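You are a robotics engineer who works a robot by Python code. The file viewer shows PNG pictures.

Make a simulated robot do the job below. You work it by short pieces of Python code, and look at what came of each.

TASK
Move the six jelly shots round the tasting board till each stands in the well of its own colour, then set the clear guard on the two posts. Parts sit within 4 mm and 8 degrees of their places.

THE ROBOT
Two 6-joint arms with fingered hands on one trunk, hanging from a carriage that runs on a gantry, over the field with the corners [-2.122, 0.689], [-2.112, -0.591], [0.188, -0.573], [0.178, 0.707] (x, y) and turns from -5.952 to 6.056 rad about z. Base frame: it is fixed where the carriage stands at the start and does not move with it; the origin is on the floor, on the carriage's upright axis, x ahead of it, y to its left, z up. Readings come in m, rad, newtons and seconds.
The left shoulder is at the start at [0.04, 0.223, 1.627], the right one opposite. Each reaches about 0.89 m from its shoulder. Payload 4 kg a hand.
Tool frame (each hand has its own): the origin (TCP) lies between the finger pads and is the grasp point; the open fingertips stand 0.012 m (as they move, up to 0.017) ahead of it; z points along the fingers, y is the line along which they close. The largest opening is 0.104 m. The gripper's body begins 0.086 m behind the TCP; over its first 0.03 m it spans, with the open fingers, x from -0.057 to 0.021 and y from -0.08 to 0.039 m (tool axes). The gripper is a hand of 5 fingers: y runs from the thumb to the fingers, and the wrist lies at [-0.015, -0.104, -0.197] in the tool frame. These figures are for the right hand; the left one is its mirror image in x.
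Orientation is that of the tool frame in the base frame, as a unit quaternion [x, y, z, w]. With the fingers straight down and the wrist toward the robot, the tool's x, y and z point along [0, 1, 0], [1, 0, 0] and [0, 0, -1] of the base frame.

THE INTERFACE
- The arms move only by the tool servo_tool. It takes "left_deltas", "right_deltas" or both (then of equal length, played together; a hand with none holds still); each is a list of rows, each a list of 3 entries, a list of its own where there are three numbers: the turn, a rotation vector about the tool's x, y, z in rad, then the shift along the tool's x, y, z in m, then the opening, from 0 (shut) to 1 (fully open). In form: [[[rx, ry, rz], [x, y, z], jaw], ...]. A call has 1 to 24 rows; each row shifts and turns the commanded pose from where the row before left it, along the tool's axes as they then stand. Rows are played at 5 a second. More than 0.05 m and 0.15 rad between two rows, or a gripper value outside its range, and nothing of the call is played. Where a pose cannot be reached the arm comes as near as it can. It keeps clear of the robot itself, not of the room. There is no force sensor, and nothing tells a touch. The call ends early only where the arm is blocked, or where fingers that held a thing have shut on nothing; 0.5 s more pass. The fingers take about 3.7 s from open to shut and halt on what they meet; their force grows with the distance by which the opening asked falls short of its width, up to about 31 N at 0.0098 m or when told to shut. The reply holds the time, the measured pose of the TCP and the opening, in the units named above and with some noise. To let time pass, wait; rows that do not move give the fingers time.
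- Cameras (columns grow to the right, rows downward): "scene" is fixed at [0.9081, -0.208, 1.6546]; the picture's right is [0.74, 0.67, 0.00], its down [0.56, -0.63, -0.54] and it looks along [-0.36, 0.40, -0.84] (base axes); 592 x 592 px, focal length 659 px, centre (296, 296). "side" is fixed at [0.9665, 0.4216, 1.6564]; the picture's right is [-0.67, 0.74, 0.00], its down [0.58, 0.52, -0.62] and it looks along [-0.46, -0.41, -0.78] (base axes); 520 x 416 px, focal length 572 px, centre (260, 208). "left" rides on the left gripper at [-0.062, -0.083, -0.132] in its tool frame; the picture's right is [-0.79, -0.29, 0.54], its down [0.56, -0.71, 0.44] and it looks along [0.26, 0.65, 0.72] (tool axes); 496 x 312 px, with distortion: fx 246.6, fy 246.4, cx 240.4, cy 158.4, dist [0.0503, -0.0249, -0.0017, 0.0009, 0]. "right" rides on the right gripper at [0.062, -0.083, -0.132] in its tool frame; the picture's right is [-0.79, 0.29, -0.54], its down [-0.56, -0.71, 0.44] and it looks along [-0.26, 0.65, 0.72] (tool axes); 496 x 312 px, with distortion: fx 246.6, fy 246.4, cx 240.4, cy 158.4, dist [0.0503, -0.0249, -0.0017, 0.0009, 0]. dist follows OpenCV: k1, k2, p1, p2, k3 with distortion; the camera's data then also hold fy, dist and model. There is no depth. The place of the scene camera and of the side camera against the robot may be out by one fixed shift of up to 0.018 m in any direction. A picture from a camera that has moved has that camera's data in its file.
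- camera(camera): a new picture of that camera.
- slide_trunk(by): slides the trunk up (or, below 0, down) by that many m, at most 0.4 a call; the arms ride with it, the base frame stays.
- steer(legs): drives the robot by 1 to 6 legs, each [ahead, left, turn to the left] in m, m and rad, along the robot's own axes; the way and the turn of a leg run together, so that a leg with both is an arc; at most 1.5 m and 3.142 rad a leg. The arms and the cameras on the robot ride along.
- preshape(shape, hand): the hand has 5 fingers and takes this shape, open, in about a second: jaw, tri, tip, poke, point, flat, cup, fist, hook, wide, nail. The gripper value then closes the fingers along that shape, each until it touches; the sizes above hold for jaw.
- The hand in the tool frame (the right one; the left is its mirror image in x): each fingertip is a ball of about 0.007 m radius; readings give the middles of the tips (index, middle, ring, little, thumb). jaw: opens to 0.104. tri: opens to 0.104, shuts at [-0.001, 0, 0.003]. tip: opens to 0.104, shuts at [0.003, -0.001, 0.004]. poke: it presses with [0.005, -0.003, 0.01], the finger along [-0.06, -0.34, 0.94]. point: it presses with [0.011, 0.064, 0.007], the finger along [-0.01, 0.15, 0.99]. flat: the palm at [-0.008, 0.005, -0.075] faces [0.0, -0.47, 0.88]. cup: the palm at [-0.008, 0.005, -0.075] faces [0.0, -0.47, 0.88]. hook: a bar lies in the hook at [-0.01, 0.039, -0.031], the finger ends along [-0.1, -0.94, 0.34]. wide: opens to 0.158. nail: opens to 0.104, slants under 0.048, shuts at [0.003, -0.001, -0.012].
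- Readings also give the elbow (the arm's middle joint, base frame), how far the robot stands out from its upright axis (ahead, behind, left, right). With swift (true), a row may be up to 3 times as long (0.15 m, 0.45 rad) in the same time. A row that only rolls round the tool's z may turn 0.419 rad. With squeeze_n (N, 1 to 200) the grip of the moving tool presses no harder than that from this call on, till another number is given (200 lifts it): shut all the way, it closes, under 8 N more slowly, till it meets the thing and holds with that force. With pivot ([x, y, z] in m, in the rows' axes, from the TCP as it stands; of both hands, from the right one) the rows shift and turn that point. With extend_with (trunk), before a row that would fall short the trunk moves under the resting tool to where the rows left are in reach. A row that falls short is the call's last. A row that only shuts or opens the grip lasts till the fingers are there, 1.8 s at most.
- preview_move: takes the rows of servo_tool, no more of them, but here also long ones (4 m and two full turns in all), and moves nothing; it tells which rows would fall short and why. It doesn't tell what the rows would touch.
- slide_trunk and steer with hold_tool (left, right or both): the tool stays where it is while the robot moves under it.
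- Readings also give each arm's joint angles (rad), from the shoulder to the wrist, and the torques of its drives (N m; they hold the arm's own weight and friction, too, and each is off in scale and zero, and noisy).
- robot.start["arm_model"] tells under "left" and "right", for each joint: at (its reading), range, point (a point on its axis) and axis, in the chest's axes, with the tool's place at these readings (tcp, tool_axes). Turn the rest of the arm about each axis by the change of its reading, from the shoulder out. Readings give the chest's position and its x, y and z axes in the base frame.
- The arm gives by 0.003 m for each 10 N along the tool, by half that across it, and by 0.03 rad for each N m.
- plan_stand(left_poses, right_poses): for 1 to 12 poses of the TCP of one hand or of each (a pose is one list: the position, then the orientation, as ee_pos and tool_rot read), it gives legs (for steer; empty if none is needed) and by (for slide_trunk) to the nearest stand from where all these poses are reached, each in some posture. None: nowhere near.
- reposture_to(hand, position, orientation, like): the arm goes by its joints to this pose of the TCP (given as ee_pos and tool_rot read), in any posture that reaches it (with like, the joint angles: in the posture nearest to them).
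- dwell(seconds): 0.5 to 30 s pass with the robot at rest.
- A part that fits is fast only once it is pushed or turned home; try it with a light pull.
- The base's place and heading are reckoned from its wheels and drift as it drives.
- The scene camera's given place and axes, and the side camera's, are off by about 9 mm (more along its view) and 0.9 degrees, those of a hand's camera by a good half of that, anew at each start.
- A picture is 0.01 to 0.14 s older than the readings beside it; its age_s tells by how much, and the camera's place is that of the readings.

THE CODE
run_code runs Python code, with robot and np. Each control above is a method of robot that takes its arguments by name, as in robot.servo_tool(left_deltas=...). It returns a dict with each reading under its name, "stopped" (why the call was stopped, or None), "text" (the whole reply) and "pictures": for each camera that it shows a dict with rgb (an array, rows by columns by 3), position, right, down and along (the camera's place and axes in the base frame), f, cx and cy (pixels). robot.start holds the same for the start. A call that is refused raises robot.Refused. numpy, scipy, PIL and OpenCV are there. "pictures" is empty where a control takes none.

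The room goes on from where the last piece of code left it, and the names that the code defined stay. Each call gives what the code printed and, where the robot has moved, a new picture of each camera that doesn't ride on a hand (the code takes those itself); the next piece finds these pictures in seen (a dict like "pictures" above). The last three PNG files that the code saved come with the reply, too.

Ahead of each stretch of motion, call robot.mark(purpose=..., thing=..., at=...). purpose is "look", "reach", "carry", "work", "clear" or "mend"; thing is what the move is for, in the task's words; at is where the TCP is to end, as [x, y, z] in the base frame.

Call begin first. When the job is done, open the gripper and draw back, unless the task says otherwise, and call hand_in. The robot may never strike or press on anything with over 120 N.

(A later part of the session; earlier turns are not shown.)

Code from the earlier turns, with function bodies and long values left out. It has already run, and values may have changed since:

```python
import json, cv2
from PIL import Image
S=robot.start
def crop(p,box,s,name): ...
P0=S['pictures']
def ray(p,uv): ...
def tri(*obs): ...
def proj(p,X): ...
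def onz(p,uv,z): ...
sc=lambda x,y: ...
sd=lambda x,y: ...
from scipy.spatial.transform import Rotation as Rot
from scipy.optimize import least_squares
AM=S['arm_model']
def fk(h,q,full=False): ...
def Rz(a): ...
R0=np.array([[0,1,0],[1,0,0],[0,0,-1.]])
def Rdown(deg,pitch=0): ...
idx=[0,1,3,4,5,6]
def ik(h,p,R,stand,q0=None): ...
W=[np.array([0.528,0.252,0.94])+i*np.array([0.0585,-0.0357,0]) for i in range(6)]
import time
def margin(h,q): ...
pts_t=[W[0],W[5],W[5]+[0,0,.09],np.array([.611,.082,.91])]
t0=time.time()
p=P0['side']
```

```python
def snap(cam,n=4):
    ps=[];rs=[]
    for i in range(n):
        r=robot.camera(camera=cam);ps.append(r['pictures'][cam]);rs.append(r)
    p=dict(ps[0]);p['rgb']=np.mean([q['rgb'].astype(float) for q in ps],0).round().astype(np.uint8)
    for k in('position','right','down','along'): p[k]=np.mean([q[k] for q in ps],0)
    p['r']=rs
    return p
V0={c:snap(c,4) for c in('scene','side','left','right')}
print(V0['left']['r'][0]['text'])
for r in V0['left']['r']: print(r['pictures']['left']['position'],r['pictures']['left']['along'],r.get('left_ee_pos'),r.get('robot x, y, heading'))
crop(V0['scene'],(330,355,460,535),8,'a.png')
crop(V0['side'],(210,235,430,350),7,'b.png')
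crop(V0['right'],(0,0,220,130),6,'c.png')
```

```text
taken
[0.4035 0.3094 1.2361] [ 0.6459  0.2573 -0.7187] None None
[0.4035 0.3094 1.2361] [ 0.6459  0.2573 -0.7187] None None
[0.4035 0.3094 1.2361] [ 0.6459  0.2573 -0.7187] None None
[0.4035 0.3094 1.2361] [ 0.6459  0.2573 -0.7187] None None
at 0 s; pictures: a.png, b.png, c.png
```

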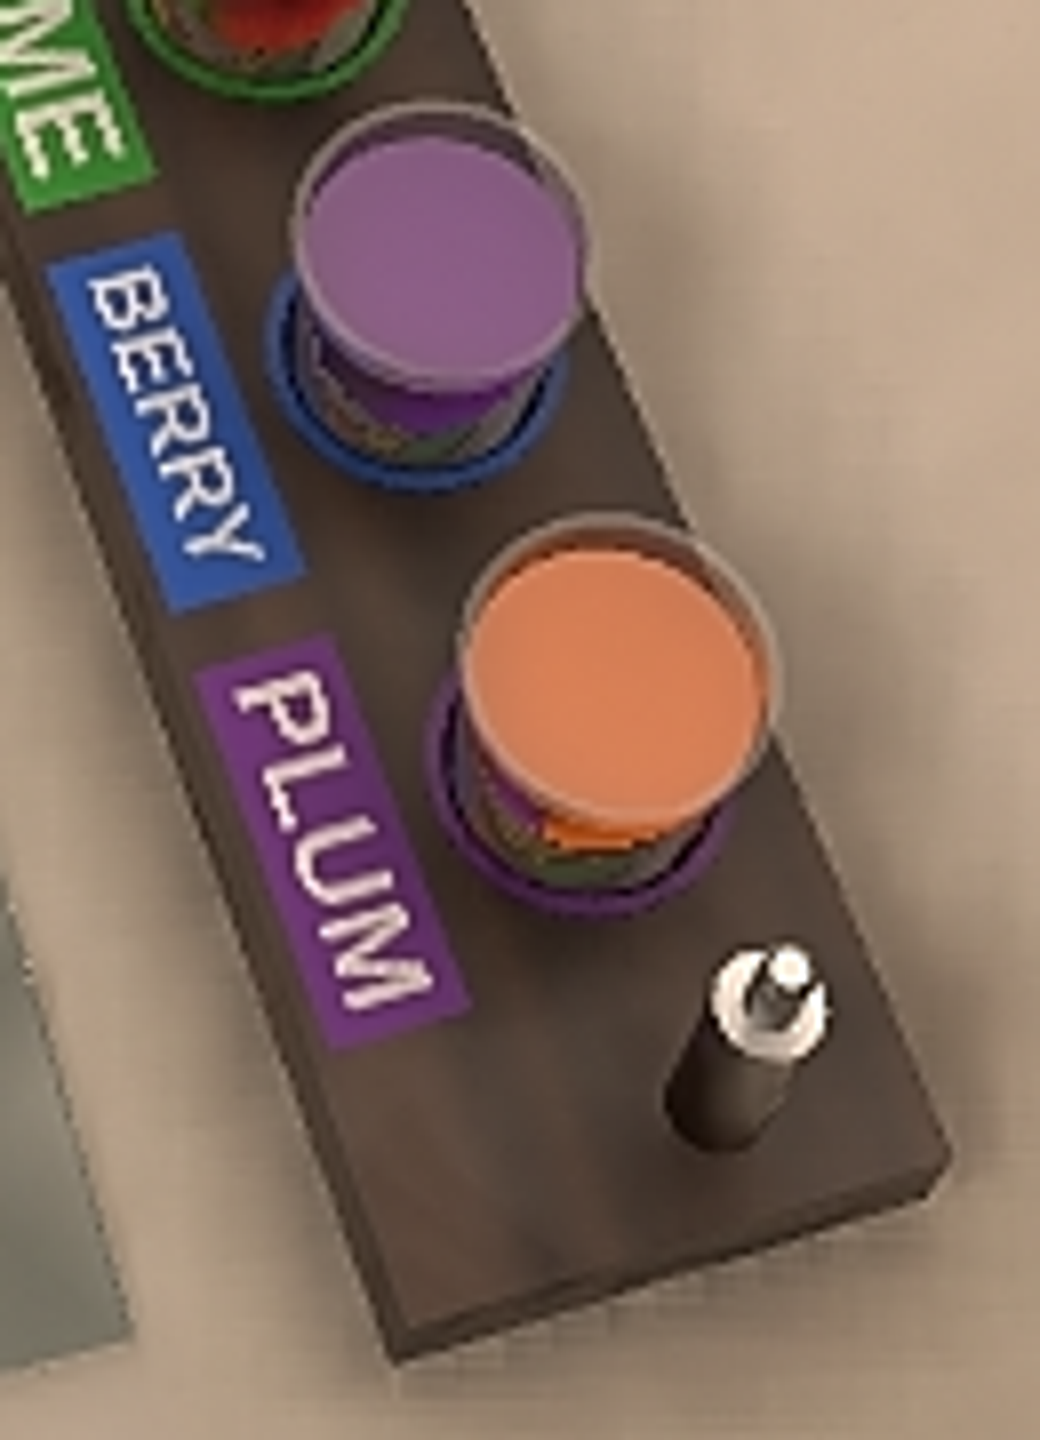

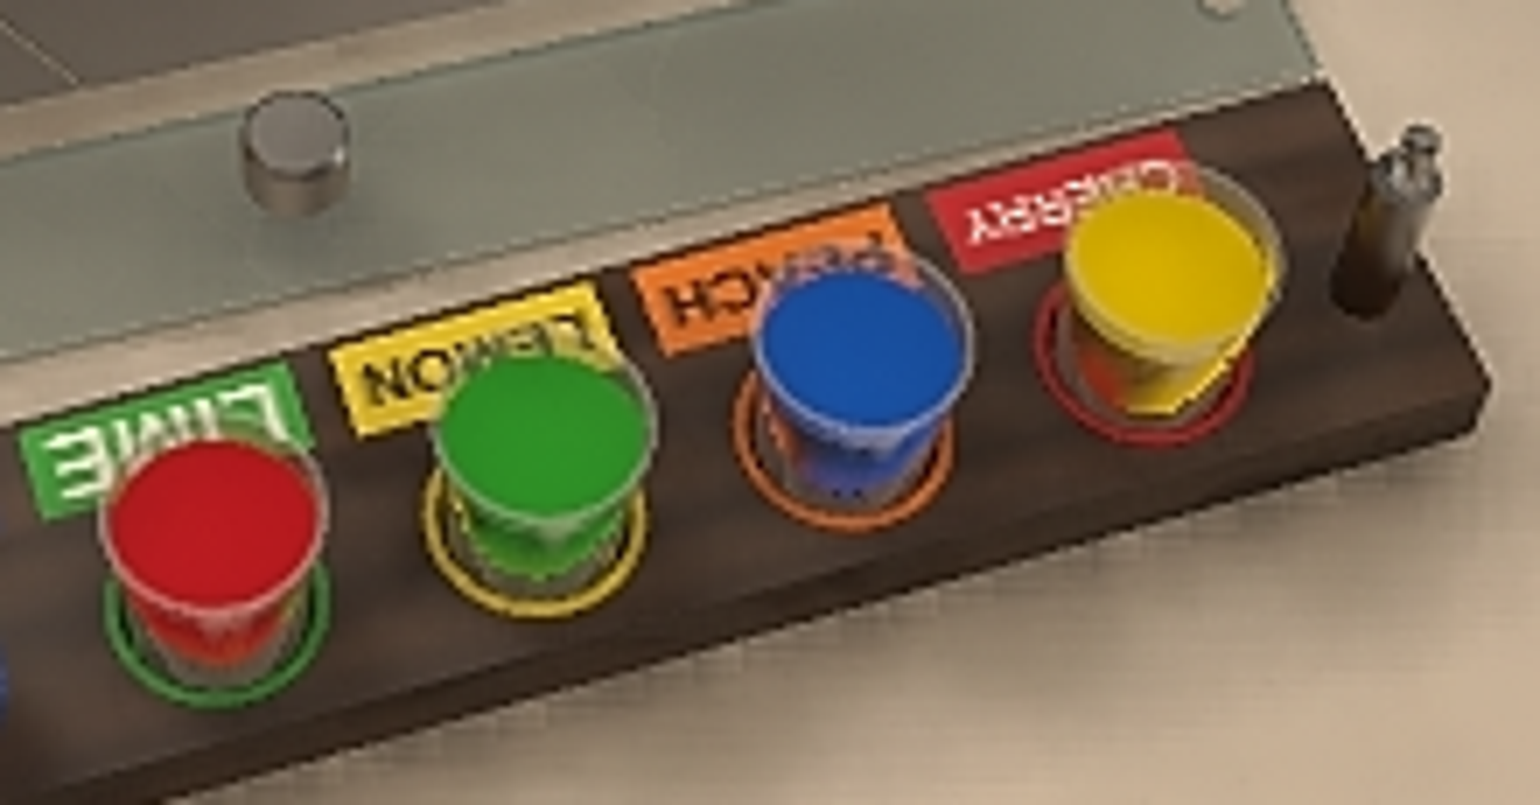

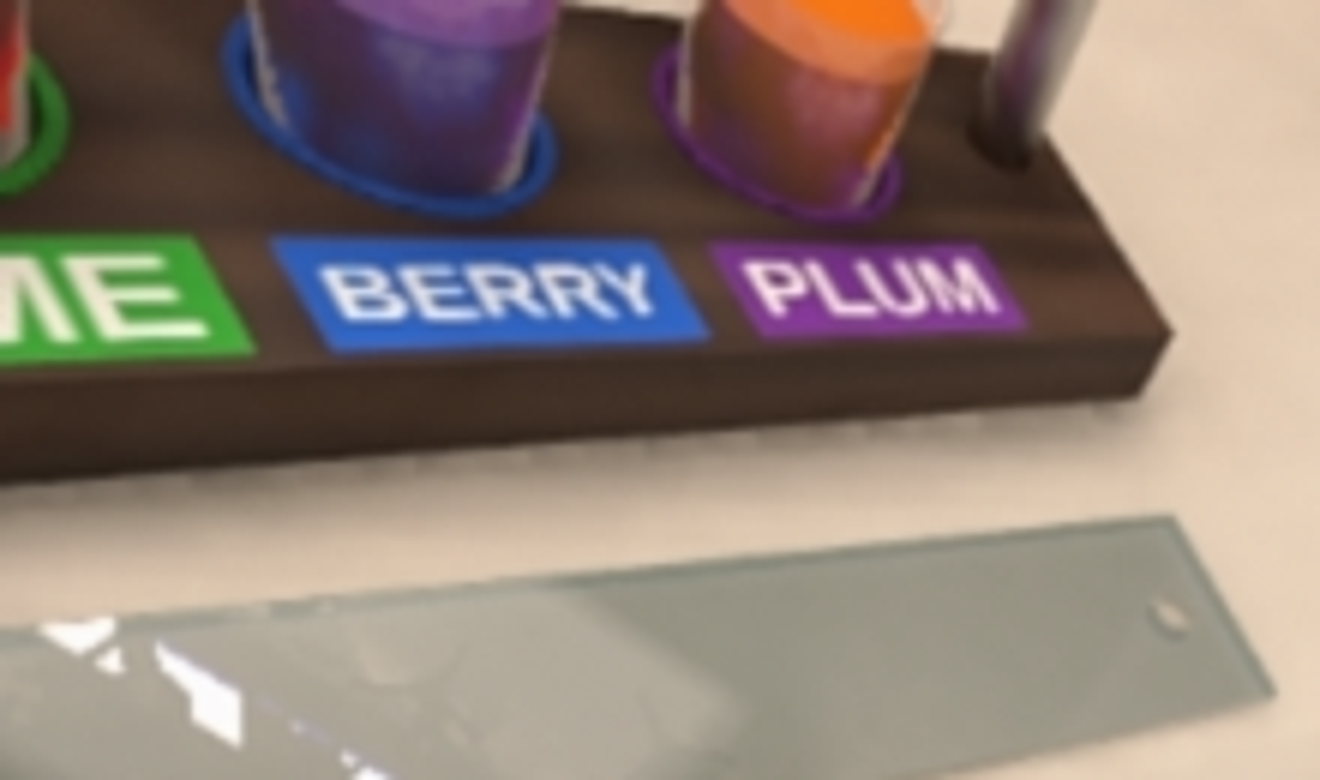

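```python
from scipy.spatial.transform import Slerp
def rows_from(p0,Ra,poses,jaws):
    rows=[];p=np.array(p0,float);R=Ra
    for (p1,R1),j in zip(poses,jaws):
        rows.append([Rot.from_matrix(R.T@R1).as_rotvec().tolist(),(R.T@(p1-p)).tolist(),float(j)])
        p,R=np.array(p1),R1
    return rows
q0=np.array(AM['right']['at'])
q1=np.array([0.15,0.0,0,1.45,2.75,0.9,-2.75])
ch=np.array(S['chest position'])
ps=[]
for s in np.linspace(0,1,9)[1:]:
    s=(1-np.cos(np.pi*s))/2*0.5+0.5*s
    a,b=fk('right',q0+(q1-q0)*s);ps.append((a+ch,b));print(a+ch,Rot.from_matrix(R0.T@b).as_rotvec())
a,b=fk('right',q0)
rr=rows_from(a+ch,b,ps,[1]*8)
print(robot.preview_move(right_deltas=rr)['text'])
for th in (0,-0.1):
  for z in (1.48,1.45):
    for hd in (45,58.6):
      print(th,z,hd)
      for p in pts_t+[W[2]+[.05,.085,0],W[4]+[.05,.085,0]]:
        q,e=ik('left',p,Rdown(hd),(0.175,-0.2,th,z));print('   ',q[idx].round(2),round(e,4),(Rz(th)@fk('left',q,True)[2][3]+[.175,-.2,z]).round(2))
```

```text
[ 0.6188 -0.1038  0.9806] [-0.0078 -0.0128  0.0217]
[ 0.6206 -0.1175  0.9821] [-0.0195 -0.0307  0.0538]
[ 0.6188 -0.1352  0.9877] [-0.0344 -0.0533  0.0951]
[ 0.6115 -0.1549  0.9985] [-0.0517 -0.0779  0.1425]
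[ 0.5987 -0.1741  1.0143] [-0.07   -0.1015  0.1915]
[ 0.5826 -0.1906  1.0327] [-0.0875 -0.1213  0.2371]
[ 0.5664 -0.203   1.0504] [-0.1025 -0.1356  0.2746]
[ 0.5535 -0.2111  1.0642] [-0.1133 -0.1445  0.3009]
every row is in reach
right fingertips at the last pose, as now bent (base frame): [[0.612, -0.219, 1.067], [0.606, -0.239, 1.069], [0.6, -0.259, 1.076], [0.587, -0.277, 1.096], [0.497, -0.196, 1.054]]
0 1.48 45
    [-0.36  0.39  1.82 -0.19 -1.07  1.06] 0.0 [0.13 0.15 1.17]
    [ 0.6  -0.11  0.69 -0.7  -0.94  1.15] 0.0 [ 0.43 -0.01  1.22]
    [ 0.57 -0.13  1.05 -0.61 -1.21  0.93] 0.0 [ 0.43 -0.02  1.21]
    [-0.08 -0.15  1.54 -0.67 -1.04  0.96] 0.0 [ 0.22 -0.03  1.14]
    [ 0.19  0.27  1.29 -0.21 -1.03  0.86] 0.0 [0.31 0.12 1.16]
    [ 0.6   0.09  0.71 -0.46 -0.87  0.97] 0.0 [0.43 0.05 1.21]
0 1.48 58.6
    [-0.29  0.32  1.78 -0.3  -1.21  1.23] 0.0 [0.15 0.13 1.16]
    [ 0.7  -0.12  0.5  -0.79 -1.02  1.46] 0.0 [ 0.46 -0.02  1.24]
    [ 0.64 -0.15  0.92 -0.72 -1.3   1.2 ] 0.0 [ 0.44 -0.03  1.22]
    [-0.03 -0.18  1.47 -0.79 -1.16  1.21] 0.0 [ 0.24 -0.04  1.14]
    [ 0.24  0.23  1.22 -0.35 -1.13  1.1 ] 0.0 [0.33 0.1  1.16]
    [ 0.68  0.06  0.55 -0.6  -0.94  1.28] 0.0 [0.45 0.04 1.23]
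0 1.45 45
    [-0.38  0.44  1.92 -0.15 -1.16  1.07] 0.0 [0.13 0.17 1.15]
    [ 0.58 -0.11  0.84 -0.66 -1.04  1.06] 0.0 [ 0.43 -0.02  1.18]
    [ 0.58 -0.14  1.13 -0.6  -1.29  0.88] 0.0 [ 0.43 -0.02  1.18]
    [-0.08 -0.17  1.65 -0.66 -1.12  0.89] 0.0 [ 0.22 -0.04  1.11]
    [ 0.18  0.29  1.4  -0.18 -1.13  0.84] 0.0 [0.31 0.12 1.13]
    [ 0.57  0.09  0.87 -0.42 -0.99  0.91] 0.0 [0.43 0.06 1.18]
0 1.45 58.6
    [-0.3   0.35  1.89 -0.26 -1.3   1.22] 0.0 [0.15 0.14 1.13]
    [ 0.66 -0.13  0.68 -0.75 -1.13  1.35] 0.0 [ 0.45 -0.02  1.2 ]
    [ 0.64 -0.16  1.01 -0.71 -1.37  1.14] 0.0 [ 0.44 -0.03  1.2 ]
    [-0.03 -0.2   1.57 -0.78 -1.23  1.13] 0.0 [ 0.23 -0.05  1.11]
    [ 0.24  0.24  1.33 -0.32 -1.22  1.06] 0.0 [0.32 0.11 1.13]
    [ 0.64  0.06  0.74 -0.55 -1.06  1.19] 0.0 [0.44 0.05 1.19]
-0.1 1.48 45
    [-0.51  0.52  1.86 -0.17 -1.05  1.29] 0.0 [0.14 0.2  1.21]
    [ 0.51 -0.02  0.87 -0.6  -1.02  1.12] 0.0 [ 0.43 -0.01  1.19]
    [ 0.49 -0.03  1.19 -0.53 -1.28  0.94] 0.0 [ 0.43 -0.01  1.19]
    [-0.14 -0.07  1.61 -0.62 -1.09  1.05] 0.0 [ 0.22 -0.    1.14]
    [ 0.07  0.4   1.39 -0.13 -1.06  0.98] 0.0 [0.3  0.15 1.17]
    [ 0.48  0.19  0.89 -0.36 -0.95  0.98] 0.0 [0.43 0.06 1.19]
-0.1 1.48 58.6
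    [-0.43  0.45  1.84 -0.24 -1.22  1.42] 0.0 [0.15 0.18 1.19]
    [ 0.58 -0.04  0.72 -0.69 -1.11  1.4 ] 0.0 [ 0.45 -0.02  1.21]
    [ 0.56 -0.05  1.07 -0.64 -1.37  1.19] 0.0 [ 0.44 -0.02  1.2 ]
    [-0.09 -0.1   1.55 -0.72 -1.21  1.27] 0.0 [ 0.23 -0.02  1.14]
    [ 0.13  0.35  1.33 -0.25 -1.17  1.19] 0.0 [0.32 0.13 1.16]
    [ 0.55  0.16  0.77 -0.49 -1.04  1.25] 0.0 [0.44 0.05 1.21]
-0.1 1.45 45
    [-0.55  0.6   1.96 -0.12 -1.12  1.33] 0.0 [0.13 0.22 1.19]
    [ 0.49 -0.02  1.   -0.57 -1.11  1.05] 0.0 [ 0.42 -0.01  1.16]
    [ 0.51 -0.03  1.27 -0.52 -1.36  0.89] 0.0 [ 0.43 -0.01  1.16]
    [-0.15 -0.07  1.72 -0.6  -1.17  0.98] 0.0 [ 0.21 -0.01  1.11]
    [ 0.05  0.43  1.49 -0.09 -1.15  0.97] 0.0 [0.3  0.16 1.14]
    [ 0.46  0.2   1.02 -0.33 -1.06  0.93] 0.0 [0.42 0.07 1.16]
-0.1 1.45 58.6
    [-0.46  0.51  1.94 -0.19 -1.31  1.43] 0.0 [0.15 0.19 1.17]
    [ 0.56 -0.04  0.87 -0.67 -1.21  1.32] 0.0 [ 0.44 -0.02  1.17]
    [ 0.57 -0.05  1.15 -0.63 -1.44  1.14] 0.0 [ 0.44 -0.02  1.18]
    [-0.09 -0.11  1.65 -0.71 -1.29  1.21] 0.0 [ 0.23 -0.02  1.11]
    [ 0.12  0.37  1.43 -0.22 -1.27  1.17] 0.0 [0.32 0.14 1.14]
    [ 0.52  0.17  0.91 -0.45 -1.14  1.19] 0.0 [0.44 0.06 1.17]
at 0 s; pictures: scene, side
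```

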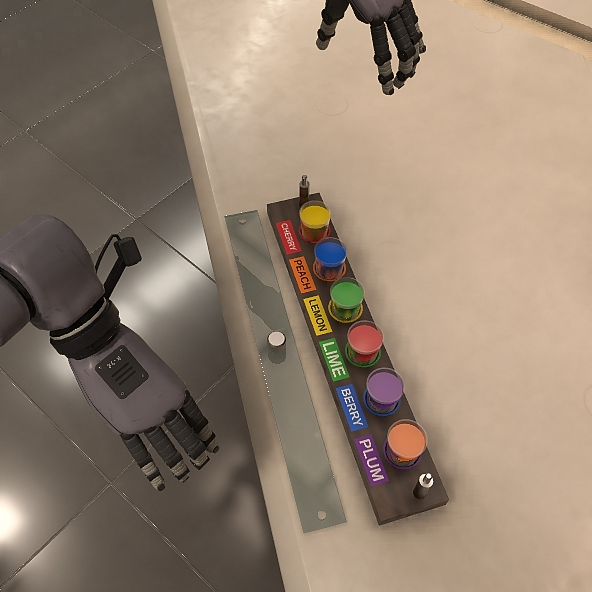

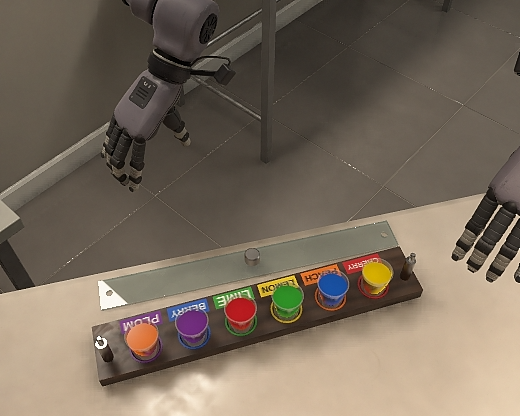

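```python
q1=np.array([-0.1,0.0,0,1.8,2.75,1.05,-2.75])
ps=[]
for s in np.linspace(0,1,10)[1:]:
    s=(1-np.cos(np.pi*s))/2*0.5+0.5*s
    a,b=fk('right',q0+(q1-q0)*s);ps.append((a+ch,b))
a,b=fk('right',q0)
rr=rows_from(a+ch,b,ps,[1]*9)
pv=robot.preview_move(right_deltas=rr)['text'];print(pv,ps[-1][0])
assert 'every row' in pv
robot.mark(purpose='clear',thing='idle right hand',at=ps[-1][0].tolist())
r=robot.servo_tool(right_deltas=rr);print(r['stopped'],r['right_ee_pos'],r['right_joint angles'],list(r['pictures']))
assert r['stopped'] is None
robot.mark(purpose='reach',thing='green jelly shot',at=[0.66,0.17,1.105])
r=robot.steer(legs=[[0.175,-0.2,0]]);print(r['text'])
```

```text
every row is in reach
right fingertips at the last pose, as now bent (base frame): [[0.519, -0.228, 1.082], [0.512, -0.248, 1.084], [0.505, -0.267, 1.091], [0.492, -0.285, 1.111], [0.405, -0.198, 1.073]] [ 0.4609 -0.2169  1.0809]
None [0.4591, -0.2186, 1.0807] [-0.103, 0.002, 0.0, 1.801, 2.751, 1.049, -2.745] []
time: 4.4
left_ee_pos: [0.661, 0.1711, 1.1044]
left_tool_rot: [0.707, 0.707, 0.0, 0.0]
left_finger_gap: 0.1035
left_shape: jaw
left_fingertips: [[-0.0117, 0.058, 0.0028], [0.01, 0.0591, 0.0034], [0.0314, 0.0582, 0.0004], [0.0549, 0.0549, -0.0183], [0.0, -0.0594, 0.0023]]
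left_joint angles: [-0.005, 0.297, 0.0, 1.681, 0.276, -1.026, 0.038]
left_joint torques: [8.16, 5.52, 0.25, 7.23, -0.88, 0.76, 0.0]
left_elbow: [0.2426, 0.1263, 1.3005]
right_ee_pos: [0.6364, -0.4181, 1.0805]
right_tool_rot: [0.818, 0.569, -0.028, 0.077]
right_finger_gap: 0.1039
right_shape: jaw
right_fingertips: [[0.0109, 0.0583, 0.0032], [-0.0101, 0.0585, 0.0038], [-0.0309, 0.0592, 0.0004], [-0.0548, 0.0548, -0.0177], [0.0001, -0.0589, 0.0023]]
right_joint angles: [-0.099, 0.002, 0.0, 1.799, 2.751, 1.051, -2.747]
right_joint torques: [5.97, -1.19, 0.54, 9.21, 0.35, -0.73, 0.21]
right_elbow: [0.2127, -0.4229, 1.2817]
trunk travel left (down, up): [-0.8, 0.0]
robot x, y, heading: [0.1752, -0.1982, -0.0]
stands out: [0.561, 0.094, 0.432, 0.295]
chest position: [0.1754, -0.1982, 1.6257]
chest axes: [[1.0, -0.0001, 0.0001], [0.0001, 1.0, -0.0001], [-0.0001, 0.0001, 1.0]]
at 4 s; pictures: scene, side
```

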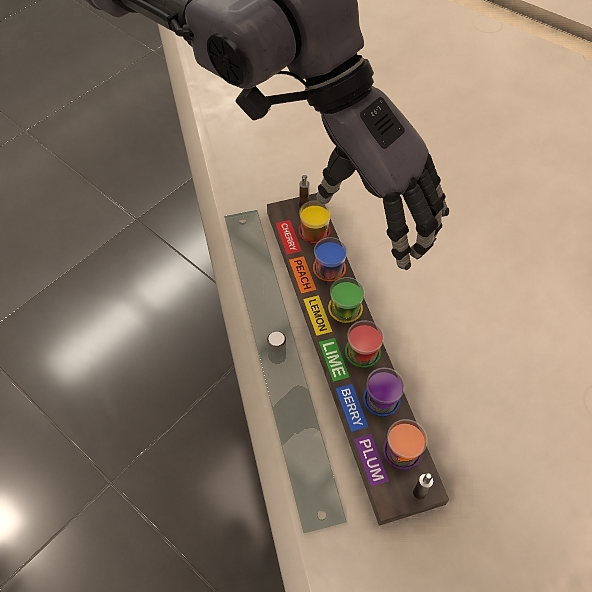

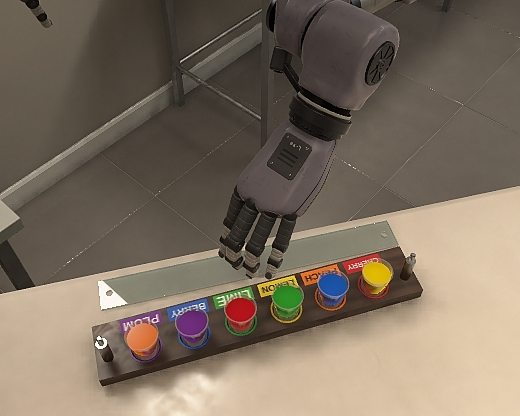

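```python
VS=[]
def shot(r,n=3):
    v={c:snap(c,n) for c in('scene','side','left')};v['rd']=r;VS.append(v);return v
v=shot(r)
crop(v['left'],(0,0,496,312),3,'a.png')
r=robot.slide_trunk(by=-0.15,hold_tool='left');print(r['stopped'])
r=robot.preshape(shape='tri',hand='left');print(r['text'])
v=shot(r)
crop(v['left'],(0,0,496,312),3,'b.png')
```

```text
None
time: 8.2
left_ee_pos: [0.6616, 0.1703, 1.1037]
left_tool_rot: [0.707, 0.707, 0.0, 0.0]
left_finger_gap: 0.104
left_shape: tri
left_fingertips: [[-0.0117, 0.058, 0.0028], [0.01, 0.0591, 0.0034], [0.0257, -0.0079, -0.0493], [0.0415, -0.0099, -0.0562], [0.0, -0.0594, 0.0023]]
left_joint angles: [0.065, 0.457, 0.0, 2.053, 0.38, -1.433, 0.208]
left_joint torques: [8.9, 6.11, 0.25, 6.26, -0.93, 0.71, -0.02]
left_elbow: [0.266, 0.1755, 1.1727]
right_ee_pos: [0.6357, -0.4183, 0.9314]
right_tool_rot: [0.818, 0.569, -0.028, 0.077]
right_finger_gap: 0.1039
right_shape: jaw
right_fingertips: [[0.0109, 0.0583, 0.0032], [-0.0101, 0.0585, 0.0038], [-0.0309, 0.0592, 0.0004], [-0.0548, 0.0548, -0.0177], [0.0001, -0.0589, 0.0023]]
right_joint angles: [-0.101, 0.002, 0.0, 1.799, 2.751, 1.051, -2.747]
right_joint torques: [6.1, -0.69, 0.51, 8.5, 0.4, -0.72, 0.23]
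right_elbow: [0.2095, -0.4226, 1.1324]
trunk travel left (down, up): [-0.65, 0.15]
robot x, y, heading: [0.1756, -0.1986, -0.0]
stands out: [0.561, 0.094, 0.444, 0.295]
chest position: [0.1767, -0.1999, 1.4765]
chest axes: [[1.0, -0.0001, 0.0], [0.0001, 1.0, 0.0], [0.0, 0.0, 1.0]]
at 8 s; pictures: scene, side, a.png, b.png
```

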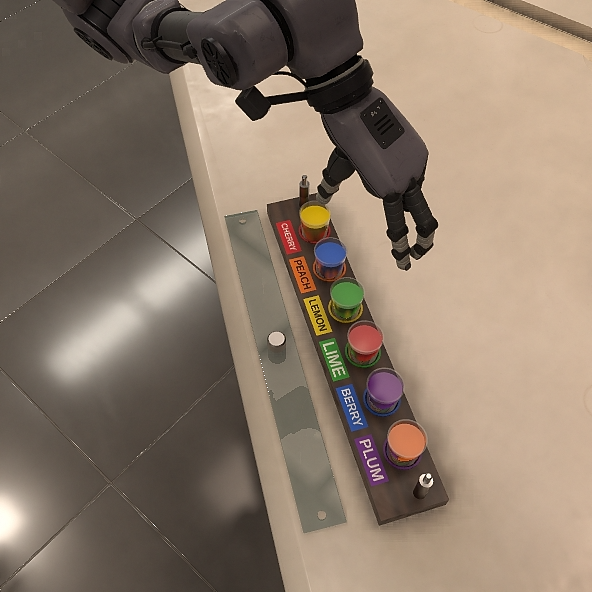

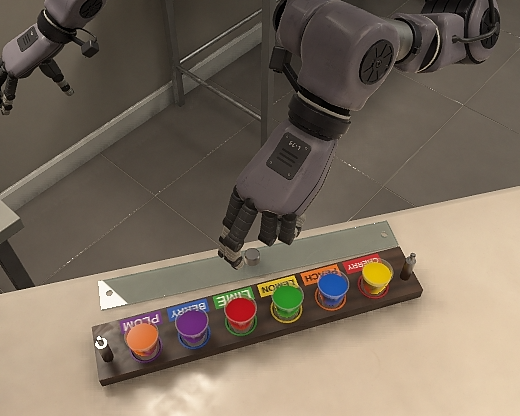

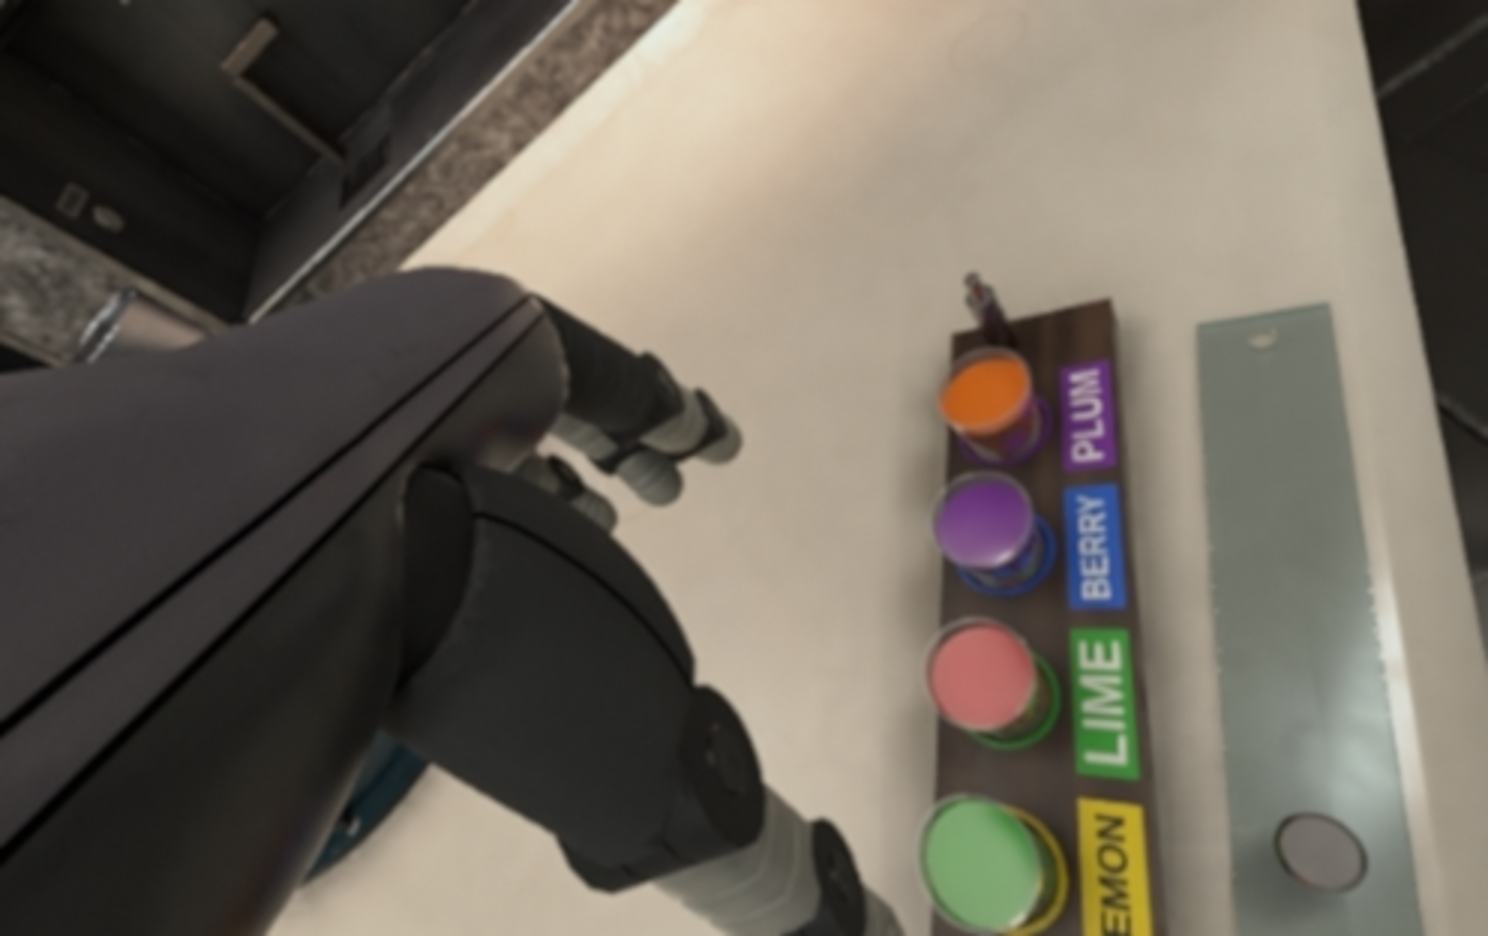

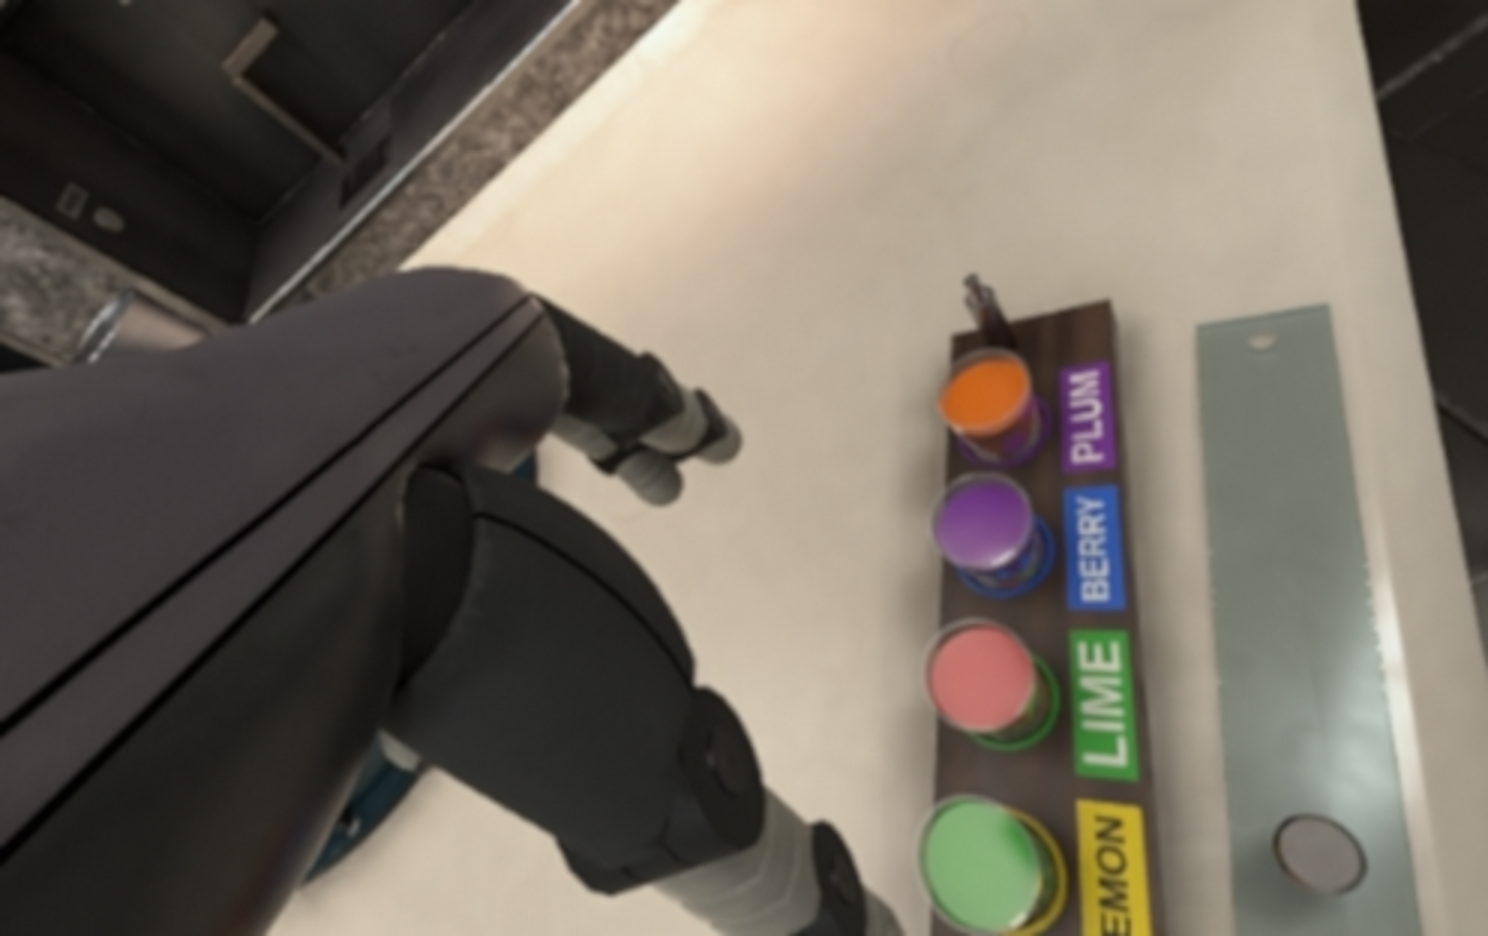

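```python
G0=dict(bx=0.674,by=0.163,bz=0.910,yaw=np.radians(-31.4),pitch=0.0685,lh=0.03,lv0=-0.049,lv1=-0.027,bh=0.239,bv0=-0.053,bv1=0.029,ph=0.223,pz=0.06,jz=0.035)
def B2W(g,P):
    return np.atleast_2d(P)@Rz(g['yaw']).T+[g['bx'],g['by'],g['bz']]
def W2B(g,P): return (np.atleast_2d(P)-[g['bx'],g['by'],g['bz']])@Rz(g['yaw'])
def mp(g,k):
    t=k[0]
    if t=='L': return B2W(g,[(k[1]-2.5)*g['pitch']+k[2]*g['lh'],g['lv1'] if k[3] else g['lv0'],0])[0]
    if t=='B': return B2W(g,[k[1]*g['bh'],g['bv1'] if k[2] else g['bv0'],0])[0]
    if t=='P': return B2W(g,[k[1]*g['ph'],0,g['pz']])[0]
    if t=='J': return B2W(g,[(k[1]-2.5)*g['pitch'],0,g['jz']])[0]
def corr(p,c):
    q=dict(p);M=np.c_[p['right'],p['down'],p['along']]
    U,_,Vt=np.linalg.svd(M);M=U@Vt
    q['position']=p['position']+M@c[:3];M2=M@Rot.from_rotvec(c[3:6]).as_matrix()
    q['right'],q['down'],q['along']=M2.T;return q
l3=lambda x,y:(x/3,y/3)
OB=[]
def add(cam,p,f,d,w=1):
    for k,uv in d.items(): OB.append((cam,p,k,np.array(f(*uv)),w))
add('scene',V0['scene'],sc,{('J',0):(421,222),('J',1):(482,371),('J',2):(549,534),('J',3):(621,712),('J',4):(701,904),('J',5):(788,1120),('P',-1):(377,66),('P',1):(874,1264),('B',-1,0):(228,177),('B',-1,1):(439,131),('B',1,1):(955,1358),('B',1,0):(678,1446),
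 ('L',0,-1,0):(264,251),('L',0,-1,1):(319,239),('L',2,-1,0):(374,553),('L',2,1,0):(427,703),('L',2,1,1):(489,687),('L',5,1,0):(646,1305),('L',5,1,1):(715,1285),('L',4,-1,0):(503,912)})
add('side',V0['side'],sd,{('J',0):(1186,292),('J',1):(1012,338),('J',2):(831,387),('J',3):(641,439),('J',4):(446,491),('J',5):(248,545),('P',-1):(1332,217),('P',1):(75,551),('B',-1,0):(1278,186),('B',-1,1):(1372,355),('B',1,1):(82,720),('B',1,0):(47,508),
 ('L',2,1,0):(707,340),('L',2,1,1):(724,390),('L',2,-1,0):(861,301),('L',1,1,0):(880,295),('L',1,1,1):(901,343),('L',3,1,0):(530,385),('L',3,1,1):(543,437)})
add('left',VS[1]['left'],l3,{('J',2):(982,860),('J',3):(982,679),('J',4):(985,525),('J',5):(985,395),('P',1):(971,279),('B',1,0):(1110,301),('B',1,1):(951,335),('L',5,1,0):(1108,361),('L',5,1,1):(1060,369),('L',4,1,0):(1116,484),('L',4,-1,0):(1126,610),('L',4,-1,1):(1068,610),('L',3,1,0):(1128,630),('L',3,-1,0):(1139,780),('L',3,-1,1):(1076,775),('L',2,1,0):(1141,804),('L',2,1,1):(1077,799)})
add('left',V0['left'],l3,{('J',0):(1200,576),('J',1):(1185,410),('J',2):(1170,279),('J',3):(1157,170),('B',-1,0):(1422,802),('B',-1,1):(1135,770),('L',0,-1,0):(1388,680),('L',0,-1,1):(1310,677),('L',0,1,0):(1355,522),('L',0,1,1):(1283,527),('L',2,1,0):(1297,248),('L',2,1,1):(1238,260)},0.5)
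def tool(r): 
    return np.array(r['left_ee_pos']),Rot.from_quat(r['left_tool_rot']).as_matrix()
keys=list(G0);cams=['scene','side','left']
sig={'scene':[.012,.012,.015,.012,.012,.012],'side':[.012,.012,.015,.012,.012,.012],'left':[.003,.003,.004,.006,.006,.006]}
def unpack(x):
    g=dict(zip(keys,x));C={c:x[len(keys)+6*i:len(keys)+6*i+6] for i,c in enumerate(cams)};return g,C
def f(x):
    g,C=unpack(x);o=[]
    for cam,p,k,uv,w in OB: o+=list(w*(proj(corr(p,C[cam]),mp(g,k))[0]-uv)/0.5)
    for c in cams: o+=list(C[c]/sig[c])
    return np.array(o)
res=least_squares(f,np.r_[[G0[k] for k in keys],np.zeros(18)],x_scale=0.01)
g,C=unpack(res.x);print({k:round(v,4) for k,v in g.items()},C,np.sqrt(np.mean(res.fun**2)))
def over(p,box,s,name,circ=(),lines=()):
    im=np.array(Image.fromarray(p['rgb']).crop(box).resize(((box[2]-box[0])*s,(box[3]-box[1])*s),Image.BICUBIC))
    for X,rad in circ:
        uv=(proj(p,X)[0]-box[:2])*s;d=(X-p['position'])@p['along']
        cv2.circle(im,tuple(int(a) for a in uv),int(rad*p['f']/d*s),(0,255,255),1,cv2.LINE_AA);cv2.circle(im,tuple(int(a) for a in uv),1,(255,0,0),-1)
    for L in lines:
        uv=(proj(p,L)-box[:2])*s
        cv2.polylines(im,[np.round((uv-.5)*16).astype(np.int32)],False,(0,255,255),1,cv2.LINE_AA,4)
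    if name: Image.fromarray(im).save(name)
    return im
def tips(r):
    p,R=tool(r);return np.array(r['left_fingertips'])@R.T+p
T=tips(VS[1]['rd'])
over(corr(VS[1]['scene'],C['scene']),(300,150,460,290),7,'a.png',[(t,.007) for t in T])
over(corr(VS[1]['side'],C['side']),(200,180,320,290),7,'b.png',[(t,.007) for t in T])
over(corr(VS[1]['left'],C['left']),(160,90,340,312),5,'c.png',[(t,.007) for t in T]);
```

```text
{'bx': np.float64(0.6597), 'by': np.float64(0.17), 'bz': np.float64(0.8802), 'yaw': np.float64(-0.5381), 'pitch': np.float64(0.0701), 'lh': np.float64(0.0306), 'lv0': np.float64(-0.0507), 'lv1': np.float64(-0.0285), 'bh': np.float64(0.2449), 'bv0': np.float64(-0.0538), 'bv1': np.float64(0.0298), 'ph': np.float64(0.2285), 'pz': np.float64(0.0612), 'jz': np.float64(0.0347)} {'scene': array([-0.0059,  0.0097,  0.0123,  0.0096, -0.0048, -0.0127]), 'side': array([ 0.0121,  0.0083,  0.0111, -0.0073, -0.0015, -0.0065]), 'left': array([-0.0008, -0.0011, -0.0013, -0.0051,  0.0009, -0.0003])} 0.7012475648970876
at 8 s; pictures: a.png, b.png, c.png
```

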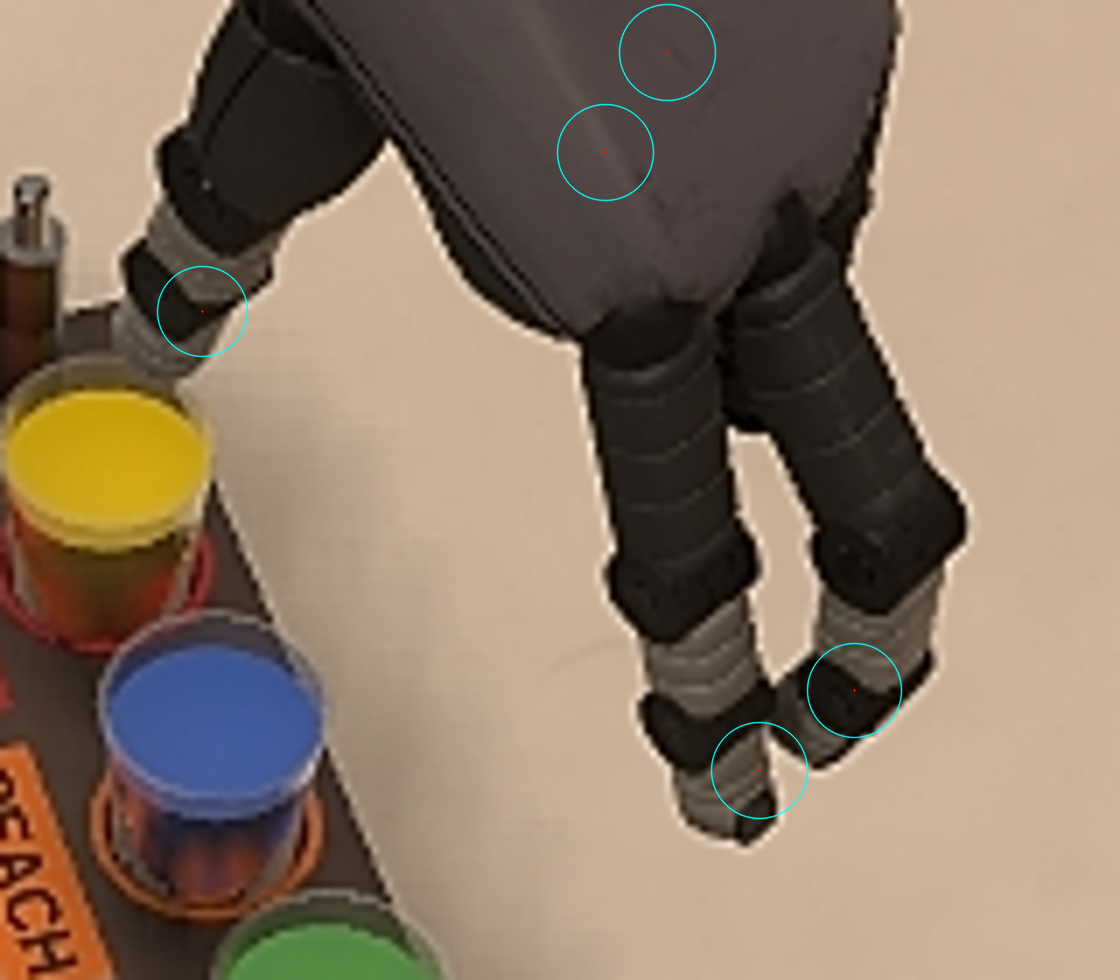

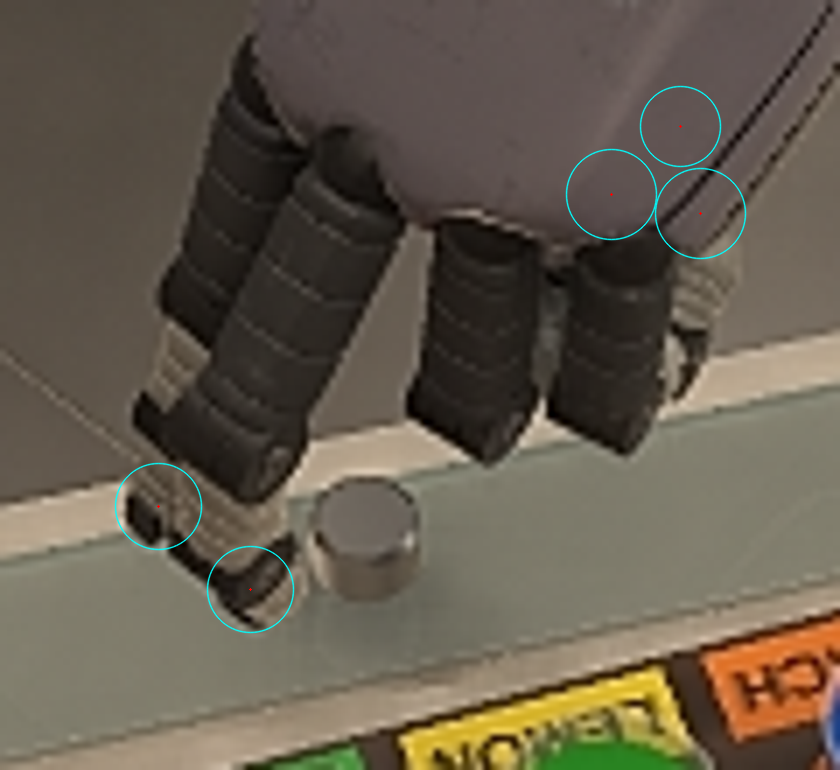

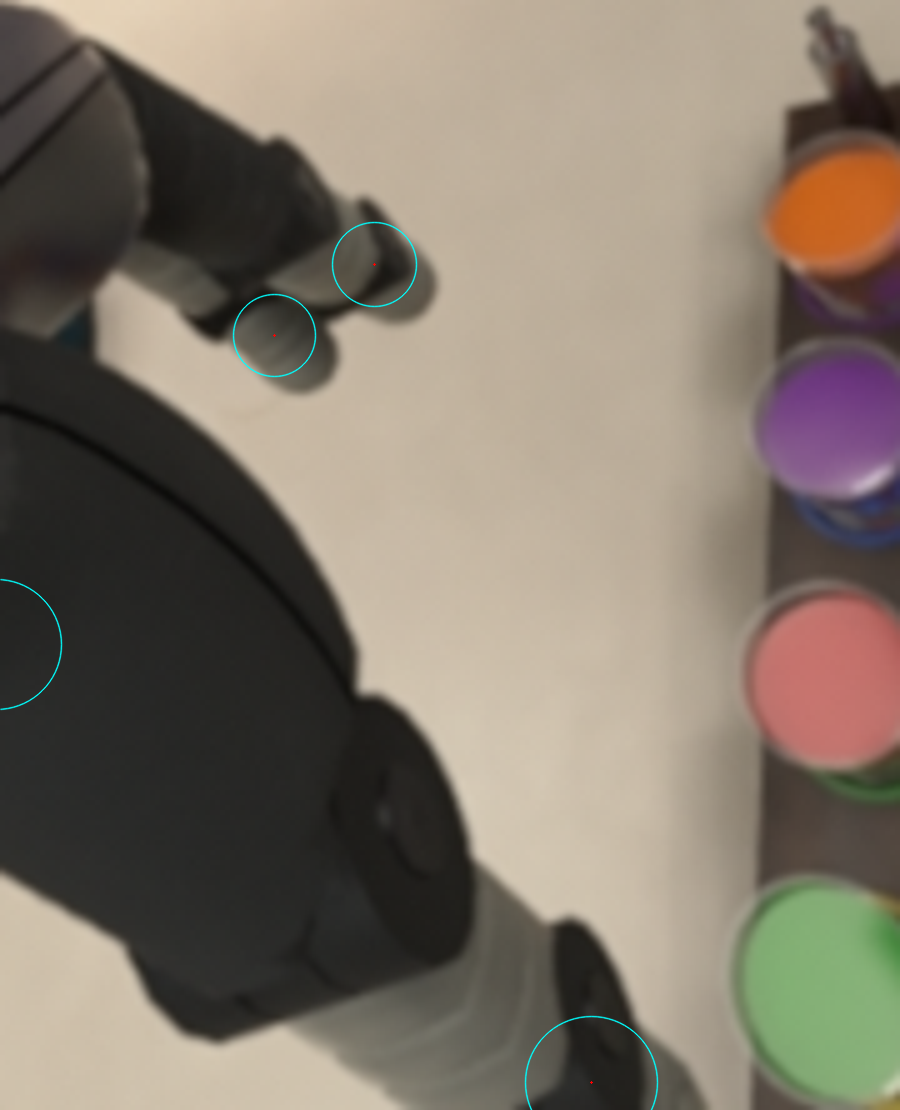

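```python
for vv in VS:
    p,R=tool(vv['rd']);c=vv['left'];print(R.T@(c['position']-p),R.T@c['along'],[q['pictures']['left']['position'] for q in c['r']])
cmd={'p':np.array([0.6613,0.1707,1.1041]),'R':R0.copy(),'j':1.0}
def ease(s): return s*s*(3-2*s)
def play(poses,jaws,**kw):
    rows=rows_from(cmd['p'],cmd['R'],poses,jaws)
    r=robot.servo_tool(left_deltas=rows,**kw)
    cmd['p'],cmd['R'],cmd['j']=np.array(poses[-1][0]),poses[-1][1],jaws[-1]
    p,R=tool(r)
    print('t',r['time'],'stop',r['stopped'],'pos',p,'err mm',((p-cmd['p'])*1e3).round(1),'rot',Rot.from_matrix(R@cmd['R'].T).as_rotvec().round(3),'gap',r['left_finger_gap'],'chest z',r['chest position'][2])
    return r
def line(p1,R1=None,j=None,n=6,**kw):
    R1=cmd['R'] if R1 is None else R1;j=cmd['j'] if j is None else j
    sl=Slerp([0,1],Rot.from_matrix([cmd['R'],R1]));ss=np.linspace(0,1,n+1)[1:];es=0.3*ss+0.7*ease(ss)
    return play([(cmd['p']+(np.array(p1)-cmd['p'])*s,sl(min(s,1)).as_matrix()) for s in es],[cmd['j']+(j-cmd['j'])*s for s in ss],**kw)
HD=50
tgt=mp(g,('J',2));tgt[2]=0.985
robot.mark(purpose='reach',thing='green jelly shot',at=[tgt[0],tgt[1],0.915])
r=line(tgt,Rdown(HD),0.68,10);print(r['left_fingertips'],r['left_joint angles'])
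v=shot(r);T=tips(r)
over(corr(v['scene'],C['scene']),(260,180,420,340),7,'a.png',[(t,.007) for t in T])
over(corr(v['side'],C['side']),(230,200,370,340),7,'b.png',[(t,.007) for t in T])
over(corr(v['left'],C['left']),(0,0,496,312),3,'c.png',[(t,.007) for t in T]);
```

```text
[-0.061  -0.0822 -0.1324] [0.2586 0.6468 0.7174] [array([0.5788, 0.1101, 1.2368]), array([0.5788, 0.1101, 1.2368]), array([0.5788, 0.1101, 1.2368])]
[-0.0607 -0.0826 -0.1332] [0.259  0.6469 0.7173] [array([0.579 , 0.1096, 1.2369]), array([0.579 , 0.1096, 1.2369]), array([0.579 , 0.1096, 1.2369])]
t 10.7 stop None pos [0.6289 0.1871 0.9841] err mm [-0.7 -0.8 -0.9] rot [-0.    -0.006  0.   ] gap 0.0703 chest z 1.4765
[[-0.0084, 0.042, 0.0039], [0.0102, 0.0418, 0.0039], [0.0266, -0.0067, -0.0558], [0.0418, -0.0102, -0.0619], [0.0004, -0.042, 0.0024]] [-0.009, 0.12, 0.0, 1.731, -0.384, -1.311, 0.923]
at 11 s; pictures: scene, side, a.png, b.png, c.png
```

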